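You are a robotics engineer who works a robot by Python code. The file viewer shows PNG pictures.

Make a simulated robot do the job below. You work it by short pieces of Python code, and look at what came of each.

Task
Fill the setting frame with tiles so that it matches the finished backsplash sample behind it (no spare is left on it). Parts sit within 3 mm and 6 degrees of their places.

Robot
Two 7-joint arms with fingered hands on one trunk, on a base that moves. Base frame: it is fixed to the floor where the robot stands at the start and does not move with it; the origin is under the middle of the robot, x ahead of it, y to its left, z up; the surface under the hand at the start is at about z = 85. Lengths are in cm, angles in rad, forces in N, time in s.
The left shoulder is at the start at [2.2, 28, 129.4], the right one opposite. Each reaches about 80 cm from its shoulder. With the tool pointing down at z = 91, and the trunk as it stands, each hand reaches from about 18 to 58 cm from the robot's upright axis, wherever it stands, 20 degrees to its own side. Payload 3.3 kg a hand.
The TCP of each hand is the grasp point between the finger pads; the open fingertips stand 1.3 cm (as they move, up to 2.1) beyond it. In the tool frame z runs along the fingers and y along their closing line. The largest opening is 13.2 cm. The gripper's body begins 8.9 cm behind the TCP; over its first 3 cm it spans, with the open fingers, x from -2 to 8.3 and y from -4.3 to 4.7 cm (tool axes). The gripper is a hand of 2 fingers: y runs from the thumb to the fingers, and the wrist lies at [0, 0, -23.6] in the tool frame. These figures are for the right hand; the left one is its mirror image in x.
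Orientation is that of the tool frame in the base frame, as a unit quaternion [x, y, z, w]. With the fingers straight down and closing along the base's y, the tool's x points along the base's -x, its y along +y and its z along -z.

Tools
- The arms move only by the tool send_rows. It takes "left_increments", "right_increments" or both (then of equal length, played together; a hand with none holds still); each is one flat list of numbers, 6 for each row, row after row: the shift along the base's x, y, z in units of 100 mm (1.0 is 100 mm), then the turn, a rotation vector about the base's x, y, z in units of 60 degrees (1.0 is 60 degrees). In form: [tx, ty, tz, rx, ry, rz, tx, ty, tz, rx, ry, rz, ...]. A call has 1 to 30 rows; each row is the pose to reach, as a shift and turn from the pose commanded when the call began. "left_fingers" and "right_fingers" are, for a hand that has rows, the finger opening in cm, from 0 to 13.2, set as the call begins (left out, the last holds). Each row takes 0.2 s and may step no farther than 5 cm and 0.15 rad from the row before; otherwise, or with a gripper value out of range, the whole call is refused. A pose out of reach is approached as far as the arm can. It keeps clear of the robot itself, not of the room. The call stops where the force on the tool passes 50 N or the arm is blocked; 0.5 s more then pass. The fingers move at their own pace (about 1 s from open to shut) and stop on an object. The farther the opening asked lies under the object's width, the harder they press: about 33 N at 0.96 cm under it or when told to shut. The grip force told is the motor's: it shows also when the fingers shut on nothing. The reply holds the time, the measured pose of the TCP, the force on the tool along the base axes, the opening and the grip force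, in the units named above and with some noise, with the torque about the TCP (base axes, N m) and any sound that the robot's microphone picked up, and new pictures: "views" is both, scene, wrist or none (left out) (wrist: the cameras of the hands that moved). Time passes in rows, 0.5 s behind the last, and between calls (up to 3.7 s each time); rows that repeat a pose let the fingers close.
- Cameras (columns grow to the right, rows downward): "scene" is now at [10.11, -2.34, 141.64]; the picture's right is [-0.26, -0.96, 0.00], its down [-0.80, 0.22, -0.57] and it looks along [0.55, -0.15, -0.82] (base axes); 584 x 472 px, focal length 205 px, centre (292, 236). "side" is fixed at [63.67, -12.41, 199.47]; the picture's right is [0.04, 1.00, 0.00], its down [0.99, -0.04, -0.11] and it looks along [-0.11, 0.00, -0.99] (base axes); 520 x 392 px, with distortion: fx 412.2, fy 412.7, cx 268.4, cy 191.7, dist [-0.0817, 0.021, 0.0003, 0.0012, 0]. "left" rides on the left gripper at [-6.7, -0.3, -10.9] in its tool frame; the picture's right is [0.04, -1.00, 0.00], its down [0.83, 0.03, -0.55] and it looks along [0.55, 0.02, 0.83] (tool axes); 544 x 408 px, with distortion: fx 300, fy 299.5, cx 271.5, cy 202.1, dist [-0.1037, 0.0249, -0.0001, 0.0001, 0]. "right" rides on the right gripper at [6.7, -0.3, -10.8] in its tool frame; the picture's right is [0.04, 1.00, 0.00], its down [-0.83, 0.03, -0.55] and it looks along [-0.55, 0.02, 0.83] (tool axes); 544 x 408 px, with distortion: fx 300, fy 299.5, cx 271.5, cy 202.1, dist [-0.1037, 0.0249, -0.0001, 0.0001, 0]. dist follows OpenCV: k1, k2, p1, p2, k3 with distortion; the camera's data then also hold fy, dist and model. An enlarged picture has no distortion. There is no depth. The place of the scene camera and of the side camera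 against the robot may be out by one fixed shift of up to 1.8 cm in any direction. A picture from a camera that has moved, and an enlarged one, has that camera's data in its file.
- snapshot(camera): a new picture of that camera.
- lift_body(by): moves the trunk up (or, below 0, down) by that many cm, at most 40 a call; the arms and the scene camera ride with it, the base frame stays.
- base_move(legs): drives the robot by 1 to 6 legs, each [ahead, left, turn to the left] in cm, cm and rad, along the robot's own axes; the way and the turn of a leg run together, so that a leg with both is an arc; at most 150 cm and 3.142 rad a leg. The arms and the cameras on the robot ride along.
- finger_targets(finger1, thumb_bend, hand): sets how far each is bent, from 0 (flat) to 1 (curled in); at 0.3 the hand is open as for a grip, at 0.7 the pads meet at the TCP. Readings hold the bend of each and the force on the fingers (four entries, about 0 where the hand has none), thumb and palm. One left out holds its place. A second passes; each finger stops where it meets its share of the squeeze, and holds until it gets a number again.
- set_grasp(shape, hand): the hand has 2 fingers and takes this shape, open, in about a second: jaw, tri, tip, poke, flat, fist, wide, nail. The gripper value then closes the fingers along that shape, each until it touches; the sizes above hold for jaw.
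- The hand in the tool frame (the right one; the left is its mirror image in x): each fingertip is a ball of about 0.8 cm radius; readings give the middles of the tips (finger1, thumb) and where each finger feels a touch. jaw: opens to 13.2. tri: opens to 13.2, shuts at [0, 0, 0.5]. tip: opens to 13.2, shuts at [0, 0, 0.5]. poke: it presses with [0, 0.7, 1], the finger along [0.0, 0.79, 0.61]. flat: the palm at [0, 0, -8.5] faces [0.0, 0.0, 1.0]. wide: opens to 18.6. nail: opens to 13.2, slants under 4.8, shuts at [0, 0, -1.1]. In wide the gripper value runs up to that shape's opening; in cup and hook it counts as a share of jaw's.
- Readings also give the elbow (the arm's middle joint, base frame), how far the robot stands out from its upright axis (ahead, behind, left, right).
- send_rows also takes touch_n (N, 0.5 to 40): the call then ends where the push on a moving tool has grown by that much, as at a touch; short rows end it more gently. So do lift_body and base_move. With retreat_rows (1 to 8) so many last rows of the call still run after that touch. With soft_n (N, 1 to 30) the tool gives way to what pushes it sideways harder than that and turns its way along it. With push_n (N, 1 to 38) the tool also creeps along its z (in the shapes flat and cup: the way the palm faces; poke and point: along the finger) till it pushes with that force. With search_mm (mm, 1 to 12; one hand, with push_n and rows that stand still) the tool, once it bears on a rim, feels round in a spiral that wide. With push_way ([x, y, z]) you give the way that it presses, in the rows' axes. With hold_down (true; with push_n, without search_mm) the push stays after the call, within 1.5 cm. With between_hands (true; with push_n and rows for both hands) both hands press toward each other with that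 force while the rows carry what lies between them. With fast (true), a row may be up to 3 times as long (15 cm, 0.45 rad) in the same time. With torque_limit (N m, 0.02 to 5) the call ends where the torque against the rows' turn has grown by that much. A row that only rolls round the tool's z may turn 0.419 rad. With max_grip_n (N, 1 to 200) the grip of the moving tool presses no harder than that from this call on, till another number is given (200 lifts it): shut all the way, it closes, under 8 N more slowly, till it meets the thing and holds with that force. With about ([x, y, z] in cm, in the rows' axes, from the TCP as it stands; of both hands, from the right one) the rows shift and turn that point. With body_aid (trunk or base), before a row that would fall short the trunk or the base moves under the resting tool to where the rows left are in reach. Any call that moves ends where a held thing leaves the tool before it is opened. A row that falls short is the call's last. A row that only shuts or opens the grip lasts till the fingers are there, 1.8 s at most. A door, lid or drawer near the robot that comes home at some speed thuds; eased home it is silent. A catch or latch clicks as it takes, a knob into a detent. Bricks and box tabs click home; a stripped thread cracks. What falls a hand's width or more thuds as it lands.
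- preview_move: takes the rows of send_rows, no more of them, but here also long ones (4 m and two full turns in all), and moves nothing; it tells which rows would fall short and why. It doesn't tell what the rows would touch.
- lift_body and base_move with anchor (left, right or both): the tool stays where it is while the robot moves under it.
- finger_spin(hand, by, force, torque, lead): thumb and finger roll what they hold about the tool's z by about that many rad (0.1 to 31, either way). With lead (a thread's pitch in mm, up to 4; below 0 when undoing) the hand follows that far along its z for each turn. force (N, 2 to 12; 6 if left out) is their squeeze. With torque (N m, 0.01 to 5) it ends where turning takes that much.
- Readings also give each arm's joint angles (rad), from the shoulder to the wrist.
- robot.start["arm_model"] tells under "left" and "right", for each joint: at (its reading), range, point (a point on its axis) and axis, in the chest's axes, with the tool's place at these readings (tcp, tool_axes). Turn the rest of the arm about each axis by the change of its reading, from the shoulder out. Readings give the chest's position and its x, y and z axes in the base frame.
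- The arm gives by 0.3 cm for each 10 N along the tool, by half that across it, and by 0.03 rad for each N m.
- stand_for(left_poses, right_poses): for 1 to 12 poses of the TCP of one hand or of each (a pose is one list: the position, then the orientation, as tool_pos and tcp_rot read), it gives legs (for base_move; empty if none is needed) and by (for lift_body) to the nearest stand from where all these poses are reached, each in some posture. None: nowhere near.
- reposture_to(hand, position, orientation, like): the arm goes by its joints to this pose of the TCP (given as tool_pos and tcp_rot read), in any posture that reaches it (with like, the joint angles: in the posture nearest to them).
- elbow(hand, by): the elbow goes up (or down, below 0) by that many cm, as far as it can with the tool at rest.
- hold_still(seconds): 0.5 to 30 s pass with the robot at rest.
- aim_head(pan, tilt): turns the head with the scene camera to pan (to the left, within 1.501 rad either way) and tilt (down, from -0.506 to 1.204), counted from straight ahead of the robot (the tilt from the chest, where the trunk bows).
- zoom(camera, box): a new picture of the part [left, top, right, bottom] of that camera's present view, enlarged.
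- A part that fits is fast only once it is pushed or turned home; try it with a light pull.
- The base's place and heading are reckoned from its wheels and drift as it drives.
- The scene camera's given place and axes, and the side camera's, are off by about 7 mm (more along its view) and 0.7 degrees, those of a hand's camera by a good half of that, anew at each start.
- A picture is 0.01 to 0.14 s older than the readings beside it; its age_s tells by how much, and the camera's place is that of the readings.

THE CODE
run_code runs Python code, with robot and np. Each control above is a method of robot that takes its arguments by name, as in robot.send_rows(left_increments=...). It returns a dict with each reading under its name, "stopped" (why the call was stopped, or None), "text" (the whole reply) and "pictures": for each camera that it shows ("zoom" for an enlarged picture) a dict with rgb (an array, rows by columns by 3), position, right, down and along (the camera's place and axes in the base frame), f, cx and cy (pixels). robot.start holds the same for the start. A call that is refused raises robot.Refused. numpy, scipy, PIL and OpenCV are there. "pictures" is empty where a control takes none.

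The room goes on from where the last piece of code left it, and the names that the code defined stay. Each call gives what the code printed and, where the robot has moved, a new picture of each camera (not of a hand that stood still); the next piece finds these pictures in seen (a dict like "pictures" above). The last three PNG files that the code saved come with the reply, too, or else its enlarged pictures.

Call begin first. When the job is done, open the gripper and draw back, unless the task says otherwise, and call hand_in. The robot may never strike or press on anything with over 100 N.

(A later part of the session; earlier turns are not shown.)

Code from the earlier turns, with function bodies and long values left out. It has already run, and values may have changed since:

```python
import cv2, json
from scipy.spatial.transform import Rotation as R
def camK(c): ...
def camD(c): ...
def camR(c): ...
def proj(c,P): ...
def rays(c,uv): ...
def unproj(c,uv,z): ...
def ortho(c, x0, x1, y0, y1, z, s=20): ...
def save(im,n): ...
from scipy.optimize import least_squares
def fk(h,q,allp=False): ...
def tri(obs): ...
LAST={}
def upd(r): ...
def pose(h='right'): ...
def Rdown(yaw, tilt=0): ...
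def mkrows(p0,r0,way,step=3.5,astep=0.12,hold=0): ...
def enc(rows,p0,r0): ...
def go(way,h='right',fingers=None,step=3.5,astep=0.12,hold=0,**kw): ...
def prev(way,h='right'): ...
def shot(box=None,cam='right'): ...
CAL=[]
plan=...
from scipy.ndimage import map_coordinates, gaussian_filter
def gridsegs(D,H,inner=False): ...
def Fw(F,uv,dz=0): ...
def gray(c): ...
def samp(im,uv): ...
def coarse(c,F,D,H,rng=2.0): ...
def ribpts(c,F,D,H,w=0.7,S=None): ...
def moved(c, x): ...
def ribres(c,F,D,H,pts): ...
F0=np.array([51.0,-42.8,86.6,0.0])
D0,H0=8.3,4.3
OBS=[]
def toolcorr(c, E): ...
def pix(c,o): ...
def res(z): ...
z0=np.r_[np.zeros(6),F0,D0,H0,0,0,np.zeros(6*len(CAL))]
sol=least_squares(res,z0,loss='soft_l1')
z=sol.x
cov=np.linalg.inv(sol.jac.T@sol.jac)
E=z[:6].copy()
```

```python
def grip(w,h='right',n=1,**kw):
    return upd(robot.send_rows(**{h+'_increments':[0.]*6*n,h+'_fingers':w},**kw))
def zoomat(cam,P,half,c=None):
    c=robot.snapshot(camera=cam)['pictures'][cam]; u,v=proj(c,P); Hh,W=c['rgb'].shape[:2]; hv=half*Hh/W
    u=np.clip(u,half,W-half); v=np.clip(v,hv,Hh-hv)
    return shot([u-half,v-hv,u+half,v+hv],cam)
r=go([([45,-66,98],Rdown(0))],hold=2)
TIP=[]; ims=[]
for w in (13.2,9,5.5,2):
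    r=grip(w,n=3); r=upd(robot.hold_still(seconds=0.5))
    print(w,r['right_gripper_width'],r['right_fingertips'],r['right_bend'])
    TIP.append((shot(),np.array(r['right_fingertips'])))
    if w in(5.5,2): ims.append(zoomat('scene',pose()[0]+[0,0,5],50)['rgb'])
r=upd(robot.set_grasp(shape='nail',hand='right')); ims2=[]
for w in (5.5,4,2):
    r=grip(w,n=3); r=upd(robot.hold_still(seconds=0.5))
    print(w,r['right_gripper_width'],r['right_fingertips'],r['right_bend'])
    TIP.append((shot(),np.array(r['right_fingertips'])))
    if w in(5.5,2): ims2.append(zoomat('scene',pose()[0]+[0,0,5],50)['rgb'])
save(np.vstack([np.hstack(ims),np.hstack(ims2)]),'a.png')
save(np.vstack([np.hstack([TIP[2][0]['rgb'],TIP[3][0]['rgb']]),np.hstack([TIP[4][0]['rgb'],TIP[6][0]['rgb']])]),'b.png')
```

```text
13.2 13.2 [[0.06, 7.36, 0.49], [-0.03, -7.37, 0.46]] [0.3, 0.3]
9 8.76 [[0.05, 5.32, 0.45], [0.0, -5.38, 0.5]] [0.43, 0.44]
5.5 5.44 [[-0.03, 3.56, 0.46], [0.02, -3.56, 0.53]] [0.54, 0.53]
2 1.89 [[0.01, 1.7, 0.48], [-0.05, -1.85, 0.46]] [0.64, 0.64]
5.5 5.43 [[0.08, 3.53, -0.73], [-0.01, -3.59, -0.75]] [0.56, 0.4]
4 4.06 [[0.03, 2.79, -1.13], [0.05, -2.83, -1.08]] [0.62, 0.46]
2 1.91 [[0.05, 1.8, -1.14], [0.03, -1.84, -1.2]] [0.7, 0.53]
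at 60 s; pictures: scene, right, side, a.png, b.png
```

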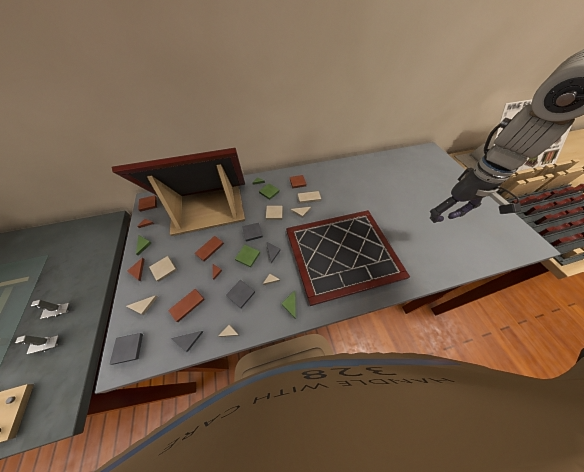

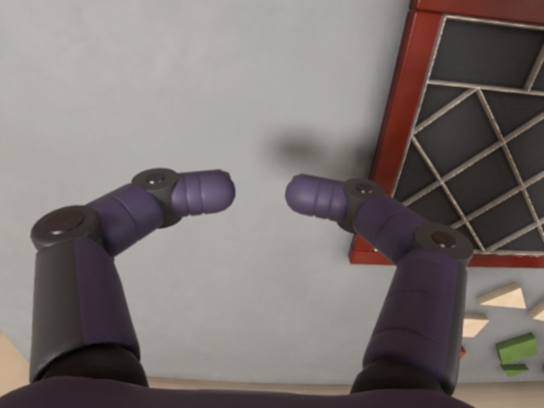

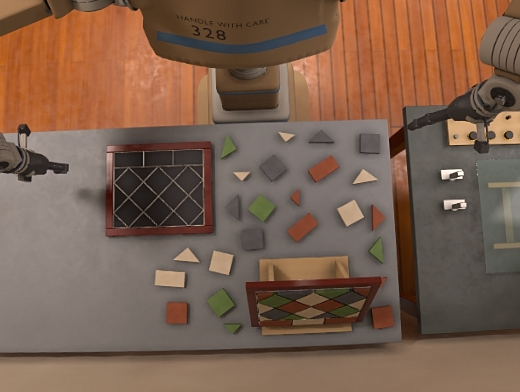

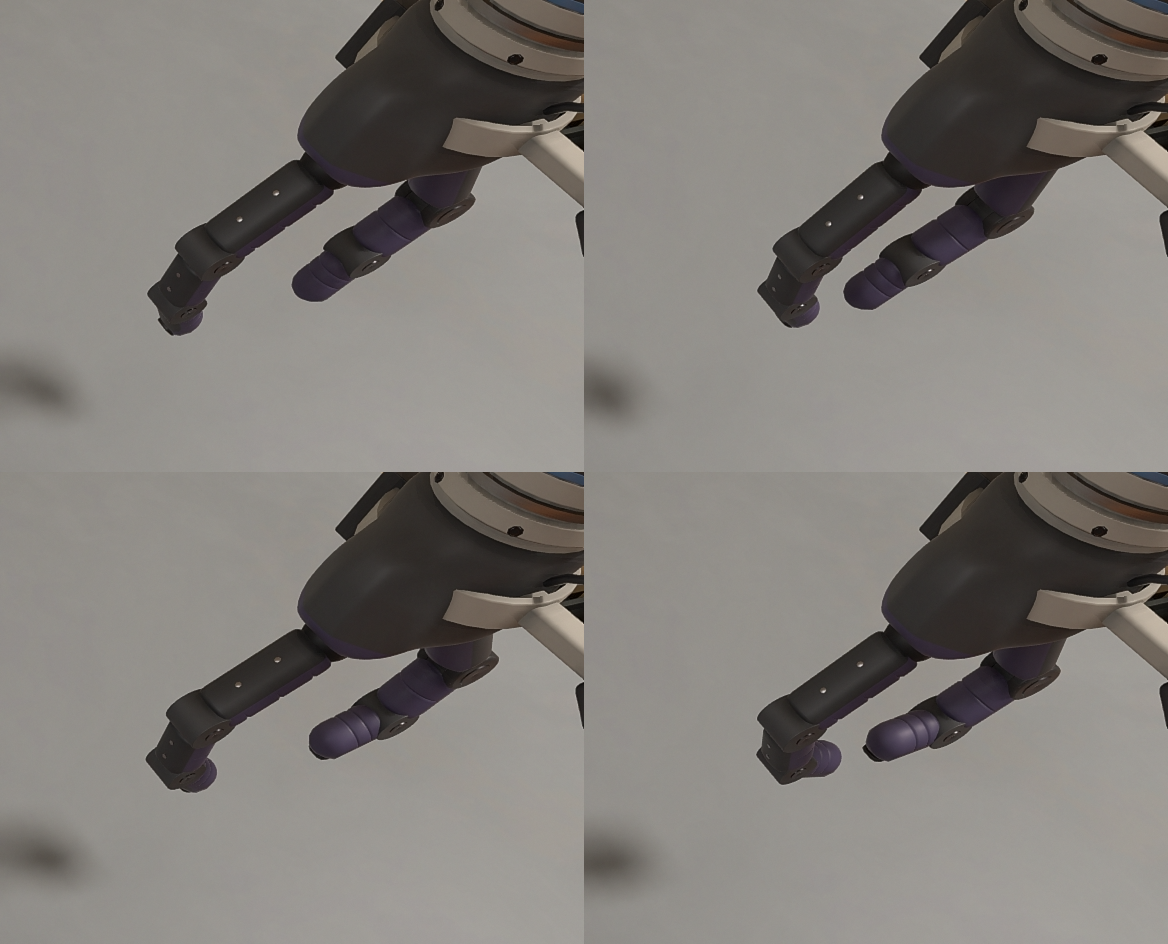

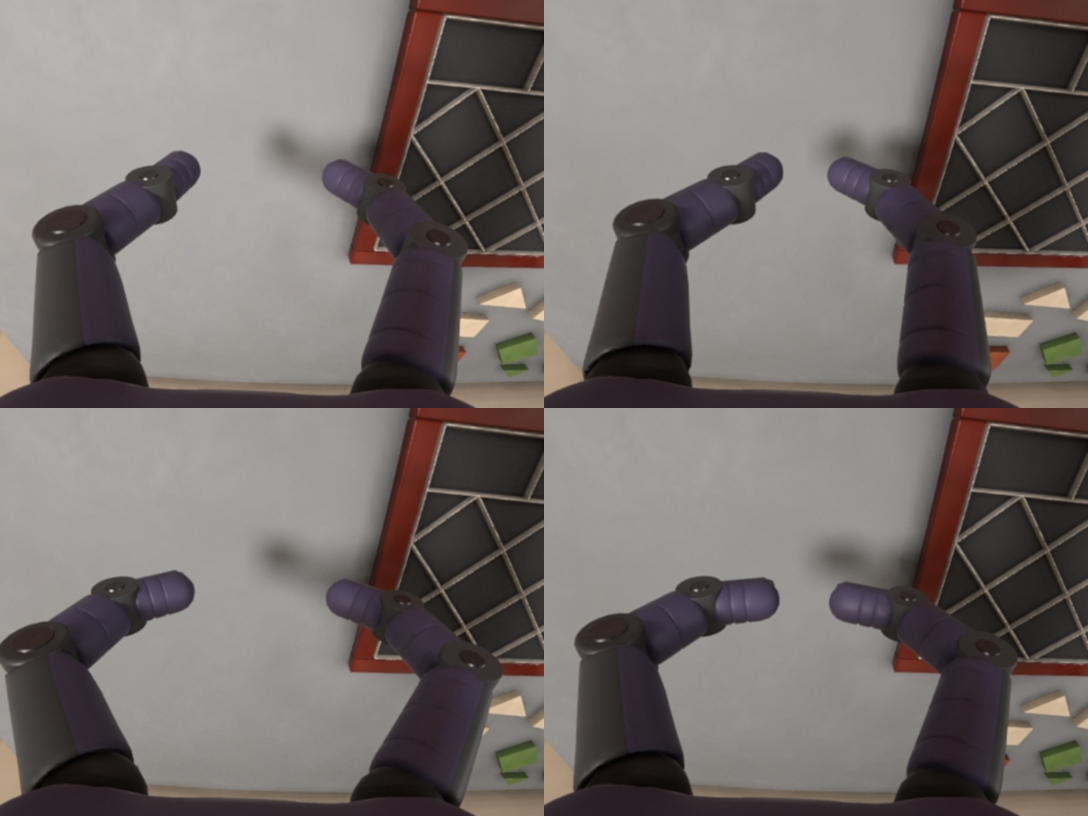

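```python
def sphere_ring(c,C,rad,ang):
    p=np.array(c['position']); d=C-p; L=np.linalg.norm(d); d=d/L
    a=np.array(c['right'])-d*np.dot(c['right'],d); a/=np.linalg.norm(a); b=np.cross(d,a)
    rr=rad/np.sqrt(1-(rad/L)**2)
    return C+np.multiply.outer(rr,np.cos(ang)[:,None]*a+np.sin(ang)[:,None]*b)
TE=[]; vis=[]
for c,tips in TIP:
    cc=moved(c,toolcorr(c,E)); im=cv2.resize(c['rgb'],None,fx=3,fy=3,interpolation=cv2.INTER_CUBIC)
    for k,t in enumerate(tips):
        t=t.copy(); t[0]=0
        C=c['tp']+c['tr'].apply(t)
        for uv in proj(cc,sphere_ring(cc,C,np.array(.8),np.linspace(0,6.28,24))): cv2.circle(im,(int(uv[0]*3+1),int(uv[1]*3+1)),1,(255,255,0),-1)
    vis.append(im[400:700,150:1450])
save(np.vstack([vis[i] for i in (0,2,3,6)]),'a.png')
```

```text
at 60 s; pictures: a.png
```

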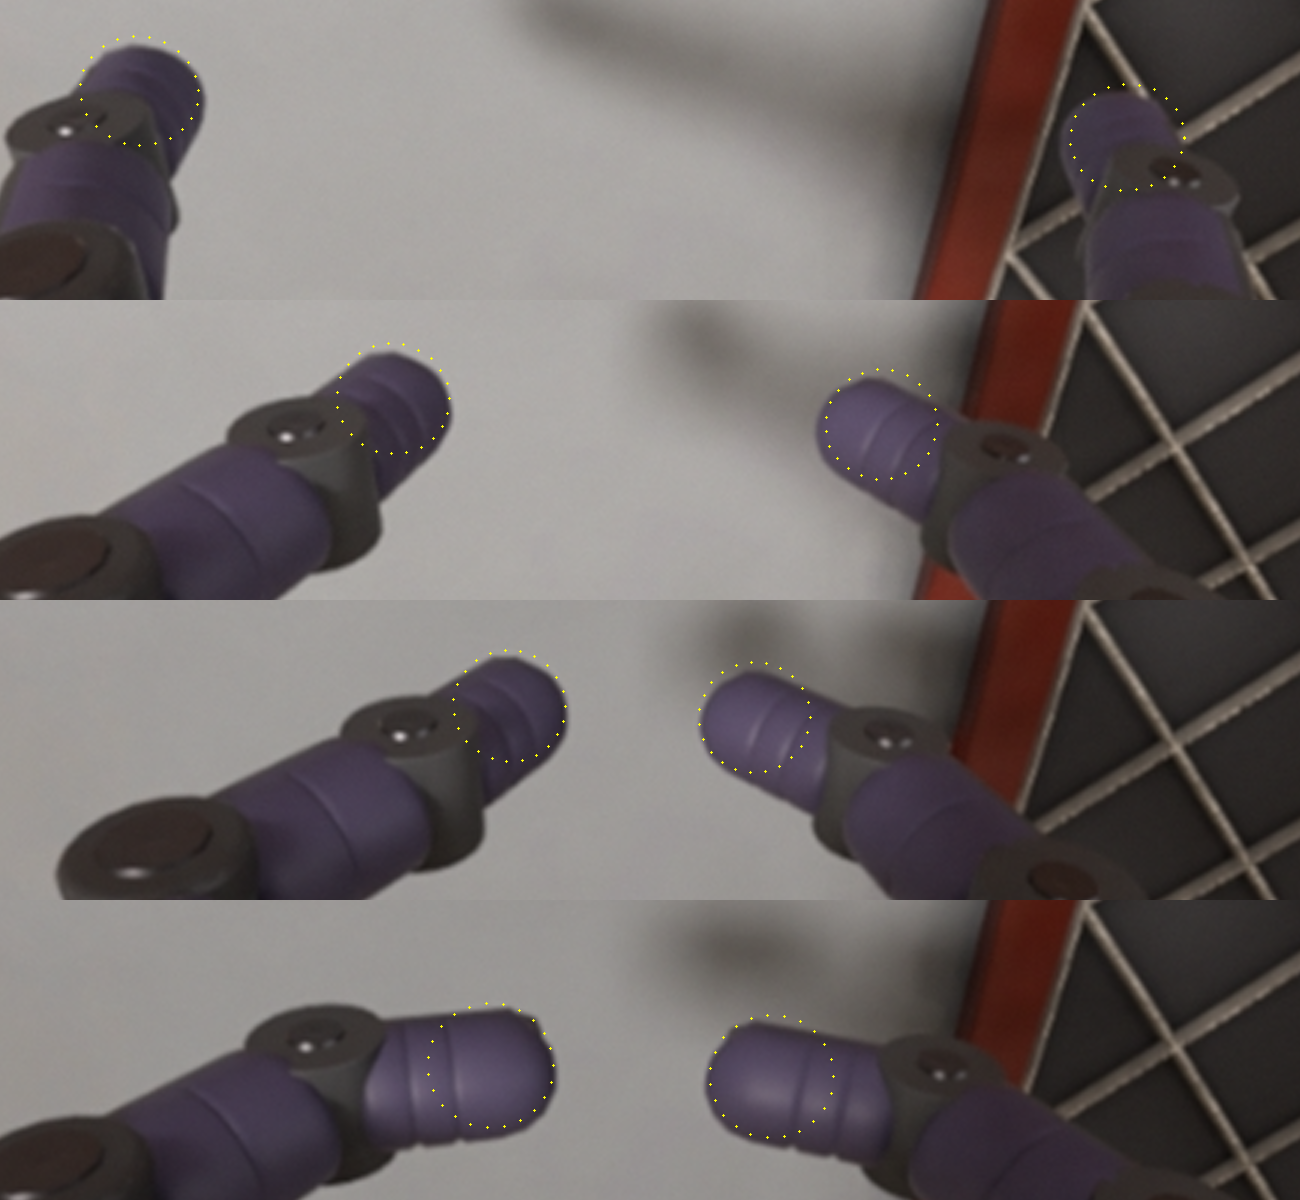

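```python
TE=[]
for c,tips in TIP[:4]:
    cc=moved(c,toolcorr(c,E)); g=gray(c)
    for k,t in enumerate(tips):
        if k==0 and t[1]>5: continue
        t=t.copy(); t[0]=0; t[2]=.48
        C=c['tp']+c['tr'].apply(t)
        ang=np.radians(np.linspace(-90,30,9)) if k==1 else np.radians(np.linspace(135,270,9))
        rr=np.linspace(.55,1.05,41); UV=proj(cc,sphere_ring(cc,C,rr,ang)); pr=samp(g,UV)
        gr=np.gradient(gaussian_filter(pr,(1.5,0)),axis=0)
        for j in range(len(ang)):
            i=gr[:,j].argmax()
            if 2<i<38: TE.append((c,C,UV[i,j]))
def res2(z):
    out=[]
    for c,C,uv in TE:
        cc=moved(c,toolcorr(c,z[:6])); d=rays(cc,uv)[0]
        out.append((np.linalg.norm(np.cross(d,C-cc['position']))-.8)/.06)
    return np.r_[res(z),out,z[11]-4.3]
sol=least_squares(res2,z,loss='soft_l1'); z=sol.x
print(z[:14]); print(np.sqrt(np.diag(np.linalg.inv(sol.jac.T@sol.jac)))[:14]); print(res2(z)[-len(TE):].std()*.06)
E=z[:6].copy(); FR=z[6:10].copy(); D=z[10]; ZO=z[12:14].copy()
r=upd(robot.set_grasp(shape='jaw',hand='right')); r=grip(5.5,n=3)
r=go([([45,-66,87.5],Rdown(0))],hold=2); print(r['right_tool_pos'],r['right_force'])
r=go([([45,-66,85.6],Rdown(0))],step=.12,touch_n=2); print(r['text'])
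r=upd(robot.hold_still(seconds=1)); print(r['right_tool_pos'],r['right_force'],r['right_fingertips'],r['right_finger forces'])
r=go([([45,-66,93],Rdown(0))],hold=2)
```

```text
[ -0.279   0.487  -0.419   0.007  -0.006  -0.006  50.986 -41.972  86.166  -0.005   8.383   4.3     0.513   0.815]
[0.036 0.032 0.056 0.001 0.001 0.003 0.029 0.024 0.071 0.003 0.036 1.    0.113 0.103]
0.03573328733703386
[44.95, -65.82, 87.61] [0.3, -0.5, 0.0]
STOP stopped in row 12 (right hand): the force on the tool changed by as much as was asked; the commanded pose now lies on the row's line, as far along as the tool got
time: 67.5
left_tool_pos: [41.78, 25.85, 116.95]
left_tcp_rot: [-0.001, 1.0, -0.001, 0.001]
left_force: [-0.3, -0.4, 0.4]
left_ft_torque: [0.0, -0.01, -0.01]
left_gripper_width: 13.18
left_finger_force: 0.1
left_shape: jaw
left_bend: [0.3, 0.3]
left_finger forces: [0.0, 0.0, 0.1, 0.0, 0.0, 0.0]
left_fingertips: [[-0.06, 7.46, 0.47], [0.0, -7.53, 0.45]]
left_joint angles: [2.84, 0.932, -2.529, 2.018, -1.475, 0.634, -2.367]
left_elbow: [21.9, 34.16, 146.27]
right_tool_pos: [44.94, -66.16, 86.48]
right_tcp_rot: [0.002, 1.0, -0.001, -0.001]
right_force: [-0.3, -0.2, 0.4]
right_ft_torque: [0.02, -0.04, 0.02]
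right_gripper_width: 5.48
right_finger_force: 0.0
right_shape: jaw
right_bend: [0.53, 0.53]
right_finger forces: [0.4, 0.0, 0.0, 0.0, 0.1, 0.0]
right_fingertips: [[-0.07, 3.59, 0.46], [0.06, -3.64, 0.5]]
right_touch: [[-0.18, 3.62, 1.55], -]
right_joint angles: [1.616, 1.159, -2.176, 1.573, -1.0, 0.012, 0.417]
right_elbow: [28.21, -70.11, 127.99]
right joints allow a turn about the tool's z of: [2.618, -3.491]
trunk travel left (down, up): [-57.2, 18.9]
robot x, y, heading: [12.37, -16.2, 0.006]
stands out: [39.0, 30.9, 58.0, 60.4]
chest position: [12.59, -16.21, 129.11]
chest axes: [[0.9999, 0.0035, -0.0104], [-0.0035, 1.0, 0.0004], [0.0104, -0.0003, 0.9999]]
head pan, tilt: [-0.267, 0.965]
stopped in row 12 (right hand): the force on the tool changed by as much as was asked; the commanded pose now lies on the row's line, as far along as the tool got
[44.93, -66.16, 86.49] [0.1, -0.1, 1.0] [[-0.07, 3.59, 0.46], [0.06, -3.64, 0.5]] [0.3, 0.0, 0.1, 0.0, 0.0, 0.0]
at 69 s; pictures: scene, right, side
```

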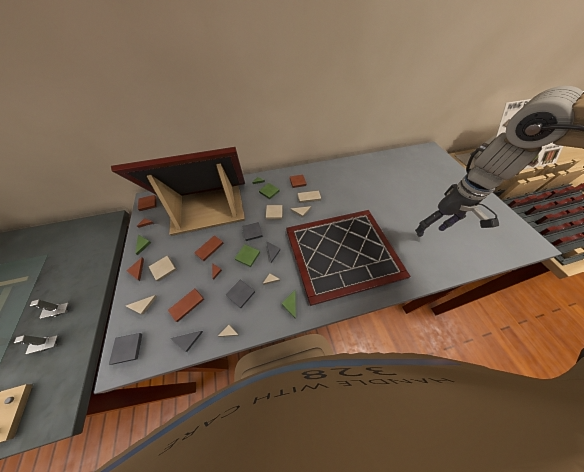

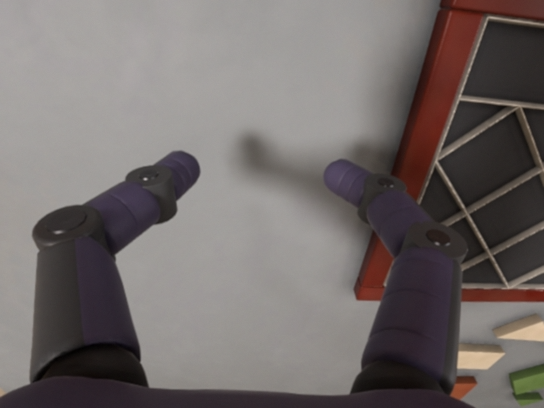

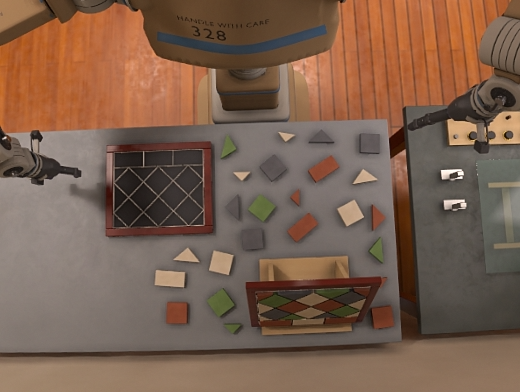

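```python
r=grip(13.2)
for p,y,t in [([40,-52,95],0,0),([55,-52,96],0,5),([54,-33,95],0,0),([41,-33,96],0,0),([44,-42,90.5],0,0),([46,-42,110],0,10),([46,-42,97],0,35)]:
    tx=prev([(p,Rdown(y,t))])
    if 'every row' not in tx: print(p,y,t,tx); continue
    r=go([(p,Rdown(y,t))],hold=3); r=upd(robot.hold_still(seconds=0.5))
    pair=[shot(),shot([136,20,408,224])]; c=pair[0]; x=toolcorr(c,E)
    for it in range(3):
        pts=ribpts(moved(c,x),FR,D,H0)
        x=least_squares(lambda x:ribres(moved(c,x),FR,D,H0,pts),x,loss='soft_l1',f_scale=.03).x
    pz=ribpts(moved(pair[1],x),FR,D,H0); print(len(pts),len(pz),x-toolcorr(c,E))
    CAL.append(pair); OBS.append((pts,pz,x)); z=np.r_[z,np.zeros(6)]
sol=least_squares(res2,z,loss='soft_l1'); z=sol.x
print(z[:14]); print(np.sqrt(np.diag(np.linalg.inv(sol.jac.T@sol.jac)))[:14]); print(z[14:].reshape(-1,6))
E=z[:6].copy(); FR=z[6:10].copy(); D=z[10]; ZO=z[12:14].copy()
r=go([([44,-20,97],Rdown(0)),([44,-15,94],Rdown(0))],hold=3)
V1=[shot(),shot([136,20,408,224])]; save(V1[1]['rgb'],'a.png')
```

```text
103 42 [-0.058 -0.146  0.143  0.002 -0.001  0.001]
93 44 [ 0.035  0.046  0.163 -0.005 -0.004 -0.002]
93 47 [ 0.117 -0.115 -0.013  0.005 -0.001  0.   ]
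125 53 [ 0.02  -0.064  0.097  0.003  0.001  0.002]
134 55 [-0.001  0.033 -0.028  0.    -0.001  0.002]
168 168 [ 0.005 -0.036  0.191  0.    -0.001 -0.   ]
156 62 [ 0.113  0.069  0.041  0.002 -0.    -0.001]
[ -0.304   0.467  -0.367   0.006  -0.007  -0.007  50.942 -41.973  86.212  -0.004   8.335   4.3     0.496   0.763]
[0.029 0.025 0.046 0.001 0.001 0.002 0.028 0.021 0.055 0.002 0.021 1.    0.09  0.083]
[[-0.059 -0.027 -0.077 -0.001  0.    -0.   ]
 [ 0.029 -0.013  0.013  0.002 -0.001 -0.001]
 [-0.057  0.021 -0.061  0.001  0.001  0.   ]
 [ 0.013  0.006  0.03  -0.002 -0.    -0.001]
 [-0.062  0.05   0.044  0.     0.001  0.   ]
 [-0.135  0.017 -0.092  0.001 -0.002  0.   ]
 [-0.039 -0.005 -0.079  0.002 -0.002  0.   ]
 [-0.032  0.008 -0.009 -0.    -0.    -0.   ]
 [ 0.092  0.017 -0.018  0.     0.    -0.   ]
 [-0.027 -0.039 -0.043  0.     0.     0.001]
 [ 0.056  0.005  0.055 -0.001 -0.002  0.001]
 [-0.025 -0.044  0.114  0.001 -0.001  0.001]
 [ 0.068  0.013  0.085 -0.001 -0.001 -0.001]
 [ 0.073 -0.079 -0.041  0.002 -0.001 -0.001]
 [ 0.011 -0.038  0.019  0.001  0.     0.001]
 [ 0.008  0.047 -0.003 -0.001 -0.     0.001]
 [ 0.003 -0.019  0.074 -0.001 -0.    -0.   ]
 [ 0.072  0.091  0.004  0.001 -0.001 -0.   ]]
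at 94 s; pictures: scene, right, side, a.png
```

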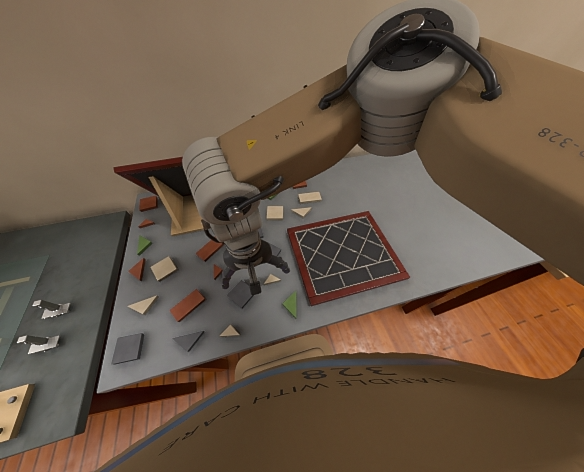

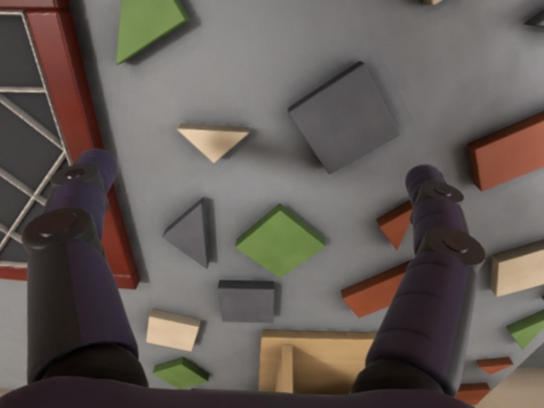

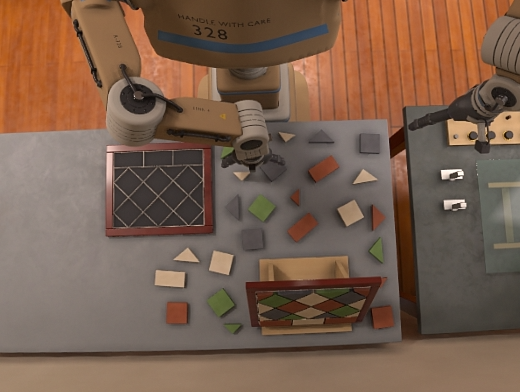

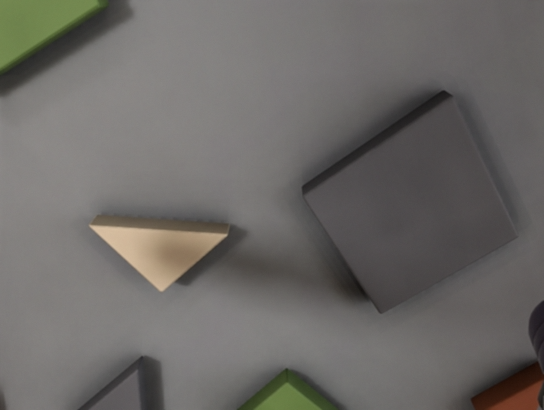

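```python
def cor(c):
    d=moved(c,toolcorr(c,E))
    if 'dist' not in c: d=pix(d,(0.5,0.5+(c['rgb'].shape[0]-408)*0.13))
    return d
ZT=85.0; TH=1.2
DIM={'sq':[5.45],'half':[7.3],'cor':[4.8],'rect':[7.9,4.0]}
def poly(kind,d=None):
    d=DIM[kind] if d is None else d
    if kind=='sq': a=d[0]/2; return np.array([[a,a],[-a,a],[-a,-a],[a,-a]])
    if kind=='rect': a,b=d[0]/2,d[1]/2; return np.array([[b,a],[-b,a],[-b,-a],[b,-a]])  # long side along local y
    L=d[0]; h=L/2; rin=h*(np.sqrt(2)-1)   # origin = incentre, apex toward +x
    return np.array([[h-rin,0],[-rin,h],[-rin,-h]])
def prism(kind,T,d=None,th=None):
    # T = x,y,ztop,yaw[,rx,ry]
    th=TH if th is None else th
    P=poly(kind,d); Q=R.from_euler('z',T[3])
    if len(T)>4: Q=R.from_rotvec([T[4],T[5],0])*Q
    return Q.apply(np.c_[P,np.zeros(len(P))])+T[:3], Q.apply(np.c_[P,np.full(len(P),-th)])+T[:3]
def visedges(c,top,bot):
    n=len(top); out=[]
    for i in range(n):
        j=(i+1)%n; nn=np.cross(top[j]-top[i],top[i]-bot[i]); nn/=np.linalg.norm(nn)
        v=np.array(c['position'])-(top[i]+top[j])/2; cs=nn@v/np.linalg.norm(v)
        if cs<0.0: out.append((0,i,j,'sil'))
        elif cs>0.12: out+= [(0,i,j,'crease'),(1,i,j,'bot')]
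    return out
def colimg(c):
    if '_c' not in c: c['_c']=gaussian_filter(c['rgb'].astype(float),(.7,.7,0))
    return c['_c']
def edgepts(c,kind,T,w,d=None,th=None,skip=None,toponly=False,ns=12):
    tb=prism(kind,T,d,th); im=colimg(c); out=[]; o=np.arange(-w,w+.01,.5)
    for lv,i,j,ty in visedges(c,*tb):
        if toponly and lv==1: continue
        t=np.linspace(.1,.9,ns)[:,None]; P=tb[lv][i]*(1-t)+tb[lv][j]*t; uv=proj(c,P)
        e=uv[-1]-uv[0]; e/=np.linalg.norm(e); nn=np.array([-e[1],e[0]])
        lim=w
        if ty!='sil':
            lim=min(w,max(1.5,.5*abs((proj(c,(tb[0][i]+tb[0][j])/2)-proj(c,(tb[1][i]+tb[1][j])/2))@nn)))
        for p,q in zip(P,uv):
            if skip is not None and skip(c,p,q): continue
            U=q+o[None,:,None]*nn+np.array([-2,0,2])[:,None,None]*e
            pr=np.stack([samp(im[...,k],U).mean(0) for k in range(3)],-1)
            if np.isnan(pr).any(): continue
            g=np.linalg.norm(np.gradient(pr,axis=0),axis=1)*(np.abs(o)<=lim+.5)
            k=g.argmax()
            if k==0 or k==len(o)-1 or g[k]<1.0 or g[k-1]==0 or g[k+1]==0: continue
            s=.5*(g[k-1]-g[k+1])/(g[k-1]-2*g[k]+g[k+1]-1e-9)
            out.append((lv,i,j,*(q+nn*(o[k]+.5*s))))
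    return np.array(out).reshape(-1,5)
def edgeres(c,kind,T,pts,d=None,th=None):
    tb=np.array(prism(kind,T,d,th)); ii=pts[:,:3].astype(int)
    A=tb[ii[:,0],ii[:,1]]-c['position']; B=tb[ii[:,0],ii[:,2]]-c['position']; N=np.cross(A,B); N/=np.linalg.norm(N,axis=1)[:,None]
    return (rays(c,pts[:,3:])*N).sum(1)*np.linalg.norm((A+B)/2,axis=1)
def drawtile(c,kind,T,im=None,d=None,th=None,col=(0,255,255)):
    im=c['rgb'].copy() if im is None else im; tb=prism(kind,T,d,th)
    for lv,i,j,ty in visedges(c,*tb):
        t=np.linspace(0,1,15)[:,None]
        for u in proj(c,tb[lv][i]*(1-t)+tb[lv][j]*t): cv2.circle(im,(int(round(u[0])),int(round(u[1]))),1,col,-1)
    return im
def zoomP(P,rad):
    c=cor(shot()); u,v=proj(c,P); half=max(46,rad*300/np.linalg.norm(np.array(P)-c['position'])*4/3)
    half=min(half,270); hv=half*.75
    u=np.clip(u,half,544-half); v=np.clip(v,hv,408-hv)
    return cor(shot([u-half,v-hv,u+half,v+hv]))
c=cor(V1[0])
for nm,uv in dict(gsq=[(281,213),(325,246),(281,277),(237,246)],cs=[(178,129),(248,131),(214,162)],gr=[(363,65),(399,134),(330,173),(289,112)],gt=[(164,235),(202,203),(207,267)]).items():
    P=unproj(c,uv,86.2); print(nm,P[:,:2].round(2).tolist(),np.linalg.norm(P-np.roll(P,1,0),axis=1))
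Z1=zoomP([55,-13,86],4.5); Z2=zoomP([45.5,-18.5,86],3); Z3=zoomP([54,-20.5,86],4)
save(np.hstack([Z['rgb'][:408] for Z in (Z1,Z2,Z3)]),'a.png'); print([Z['rgb'].shape for Z in (Z1,Z2,Z3)])
```

```text
gsq [[51.44, -13.71], [54.68, -9.77], [58.7, -13.22], [55.09, -17.18]] [5.039 5.1   5.296 5.363]
cs [[44.97, -20.94], [44.91, -16.31], [47.3, -18.67]] [3.254 4.635 3.355]
gr [[40.4, -9.58], [44.52, -6.27], [47.73, -10.46], [43.51, -13.72]] [5.184 5.282 5.282 5.339]
gt [[54.25, -23.28], [50.83, -19.79], [57.81, -19.94]] [4.88  4.886 6.983]
[(410, 544, 3), (410, 544, 3), (410, 544, 3)]
at 94 s; pictures: a.png
```

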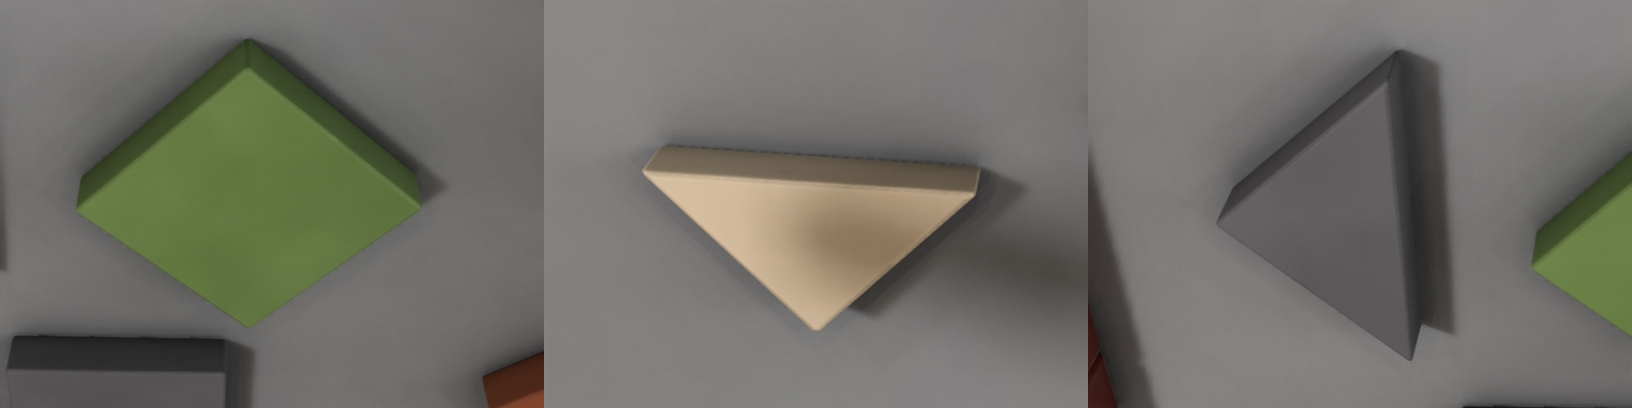

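```python
def fitdims(c,kind,T,d):
    x=np.r_[T[0],T[1],T[3],1.1,d]
    f=lambda x:(np.array([x[0],x[1],ZT+x[3],x[2]]),x[4:],x[3])
    for w in (16,10,6,4):
        T,d,th=f(x); pts=edgepts(c,kind,T,w,d,th)
        s=least_squares(lambda x:edgeres(c,kind,f(x)[0],pts,*f(x)[1:]),x,loss='soft_l1',f_scale=.02); x=s.x
    print(kind,x,len(pts),s.fun.std()); T,d,th=f(x); return drawtile(c,kind,T,None,d,th)
a=fitdims(Z1,'sq',[55.1,-13.45,86.1,np.radians(48)],[5.3]); b=fitdims(Z2,'cor',[45.9,-18.65,86.1,0],[4.65]); cc=fitdims(Z3,'half',[54.3,-21.3,86.1,-np.pi/2],[7.0])
save(np.hstack([a,b,cc]),'a.png')
c=CAL[16][0]; c=moved(c,OBS[16][2]); o=ortho(c,34,64,-58,-26,FR[2],25)
for uv in gridsegs(D,H0).reshape(-1,2):
    P=Fw(FR,uv); cv2.circle(o,(int((-26-P[1])*25),int((64-P[0])*25)),3,(255,0,0),-1)
save(o,'b.png')
```

```text
sq [ 55.129 -13.55    0.852   1.059   5.491] 72 0.01088204455601524
cor [ 45.998 -18.686  -0.017   1.145   4.862] 48 0.006220302306723856
half [ 54.613 -21.465  -1.581   1.046   7.344] 56 0.015578009822473555
at 94 s; pictures: a.png, b.png
```

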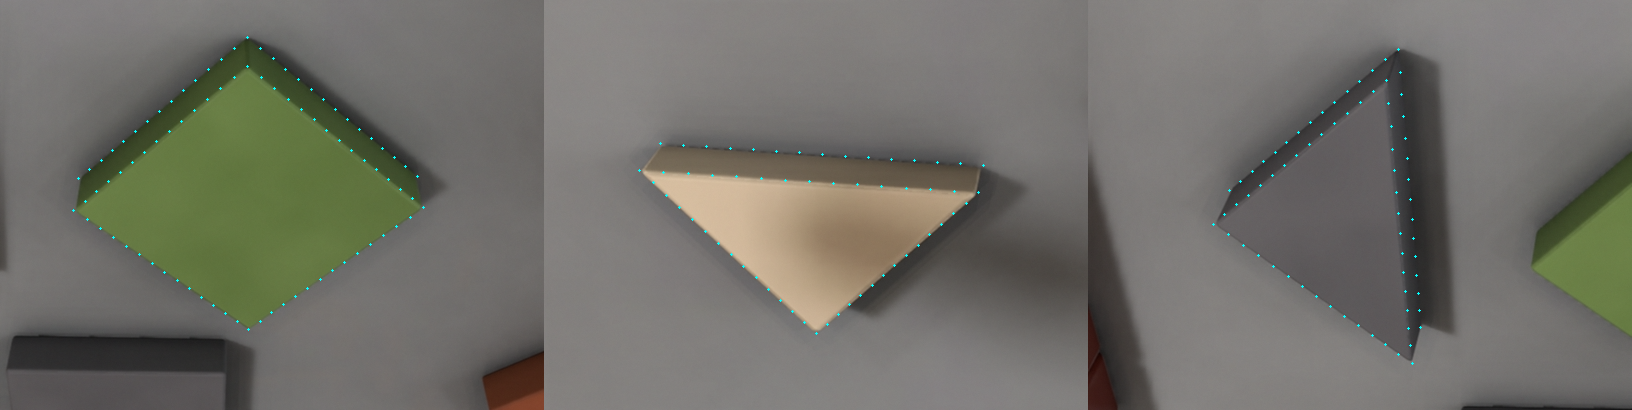

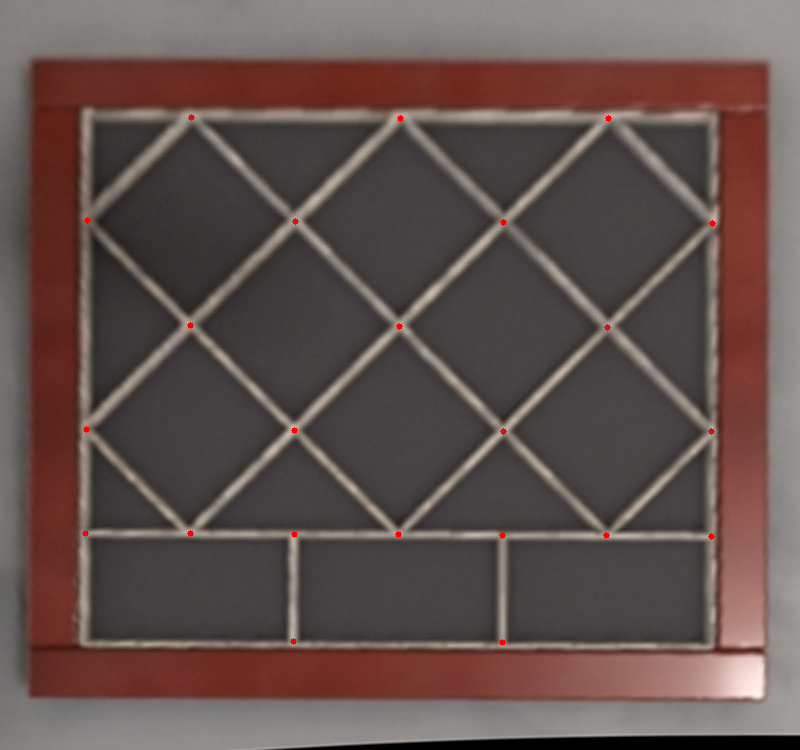

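```python
D=8.335; H=4.3
DIM={'sq':[5.49],'half':[7.35],'cor':[4.9],'rect':[7.93,3.9]}; TH=1.08
r=go([([44,-20,97],Rdown(0)),([47,-34,92],Rdown(0,25))],hold=2)
a=zoomP(Fw(FR,[-D/2,1.5*D-1]),1.6); b=zoomP(Fw(FR,[0,D]),1.6); save(np.hstack([a['rgb'],b['rgb']]),'a.png')
print(prev([([50,-40,105],Rdown(0,25)),([62,-40,125],Rdown(0,80))]))
r=go([([50,-40,105],Rdown(0,25)),([62,-40,125],Rdown(0,80))],hold=2,fingers=5.5)
ims=[]
for sh,w in (('jaw',5.5),('jaw',2.6),('tip',5.5),('tip',2.6),('nail',5.5),('nail',2.6)):
    if sh!=LAST['right_shape']: upd(robot.set_grasp(shape=sh,hand='right'))
    r=grip(w,n=3); print(sh,w,r['right_fingertips'])
    ims.append(zoomat('side',pose()[0]+[-2,0,0],43)['rgb'][:390])
upd(robot.set_grasp(shape='jaw',hand='right'))
save(np.vstack([np.hstack(ims[0::2]),np.hstack(ims[1::2])]),'b.png')
```

```text
right hand would fall short: row 2 (row 2: joint 3, 5 at its end (1 is at the shoulder); short by 22.2 cm and 0.908 rad; no clear posture reaches the last pose from here; it does with the base 30.0 cm ahead and 0.0 to the left and the trunk moved by -30.0; with body_aid the robot looks for a place from which the rows are in reach)
right fingertips at the last pose, as now bent (base frame): [[61.5, -32.5, 124.9], [61.6, -47.4, 125.0]]
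jaw 5.5 [[0.04, 3.57, 0.5], [-0.07, -3.61, 0.41]]
jaw 2.6 [[0.04, 2.08, 0.46], [-0.01, -2.08, 0.41]]
tip 5.5 [[0.02, 3.53, 0.48], [0.0, -3.74, 0.47]]
tip 2.6 [[-0.01, 1.98, 0.51], [0.02, -2.08, 0.57]]
nail 5.5 [[-0.01, 3.56, -0.64], [0.01, -3.61, -0.65]]
nail 2.6 [[0.03, 2.12, -0.96], [-0.07, -2.11, -1.13]]
at 110 s; pictures: scene, right, side, a.png, b.png
```

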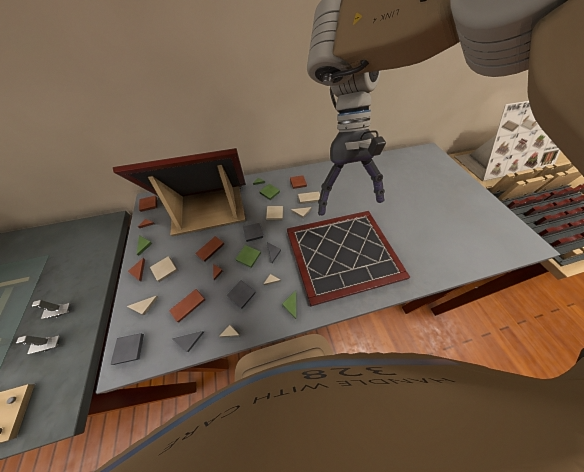

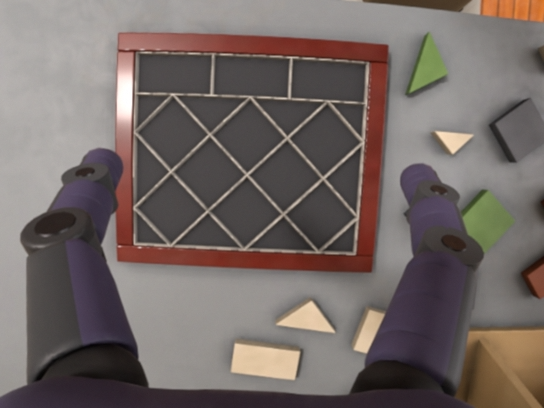

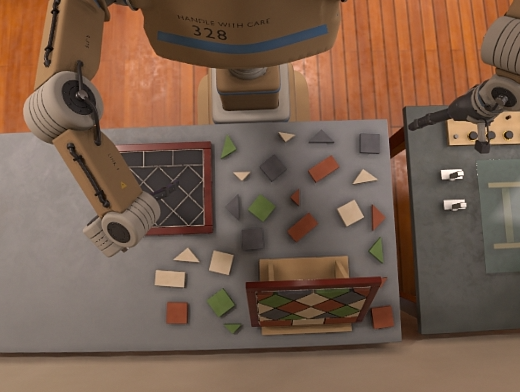

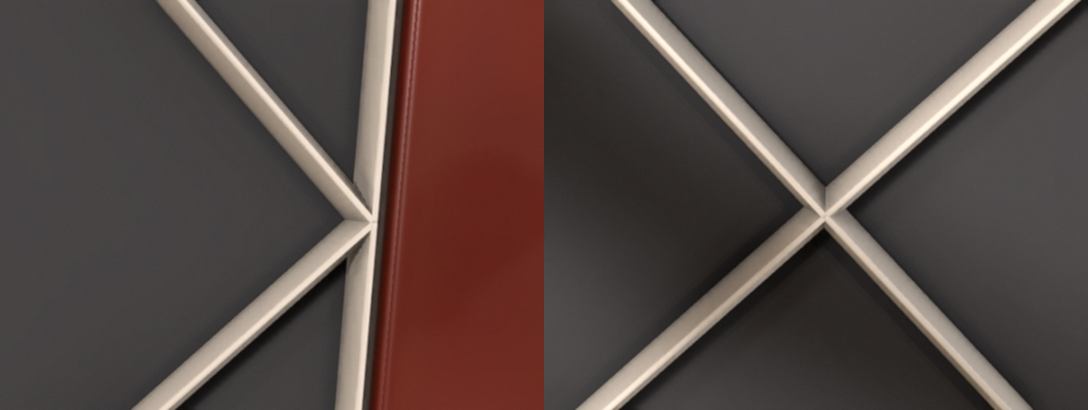

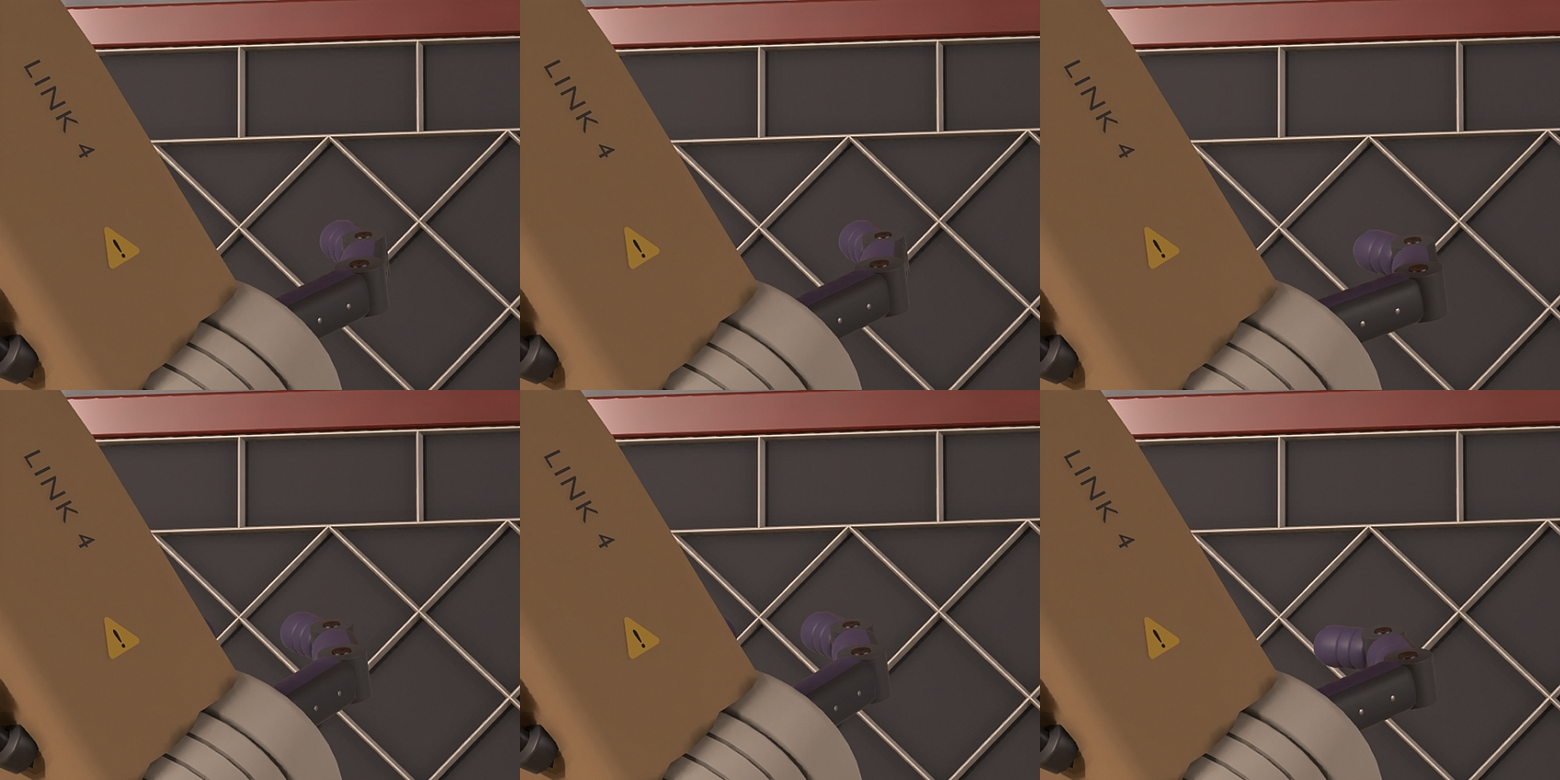

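```python
def sgo(way,h='right',**kw):
    tx=prev([(p,rr if rr is not None else pose(h)[1]) for p,rr in way],h)
    if 'every row is in reach' not in tx: raise RuntimeError(tx)
    return go(way,h,**kw)
print(pose()[0],LAST['right_joint angles'])
r=sgo([([50,-40,108],Rdown(0,10)),([65,-40,120],Rdown(0,-45)),([70,-40,125],Rdown(0,-85))],hold=2,fingers=5.5)
ims=[]
for sh,w in (('jaw',5.5),('jaw',2.6),('tip',5.5),('tip',2.6),('nail',5.5),('nail',2.6)):
    if sh!=LAST['right_shape']: upd(robot.set_grasp(shape=sh,hand='right'))
    r=grip(w,n=3); print(sh,w,r['right_fingertips'])
    ims.append(zoomat('side',pose()[0]+[-2,0,0],43)['rgb'][:390])
upd(robot.set_grasp(shape='jaw',hand='right'))
save(np.vstack([np.hstack(ims[0::2]),np.hstack(ims[1::2])]),'b.png')
```

```text
[ 50.68 -39.82 106.08] [1.957, 0.026, -2.522, 1.011, -1.461, 1.162, 0.606]
jaw 5.5 [[0.0, 3.66, 0.46], [-0.03, -3.58, 0.55]]
jaw 2.6 [[0.02, 1.94, 0.47], [-0.05, -2.22, 0.45]]
tip 5.5 [[-0.03, 3.48, 0.56], [0.04, -3.64, 0.49]]
tip 2.6 [[0.03, 1.95, 0.5], [0.0, -2.08, 0.53]]
nail 5.5 [[-0.06, 3.48, -0.57], [0.03, -3.62, -0.6]]
nail 2.6 [[-0.04, 2.1, -1.09], [-0.05, -2.18, -1.12]]
at 127 s; pictures: scene, right, side, b.png
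```

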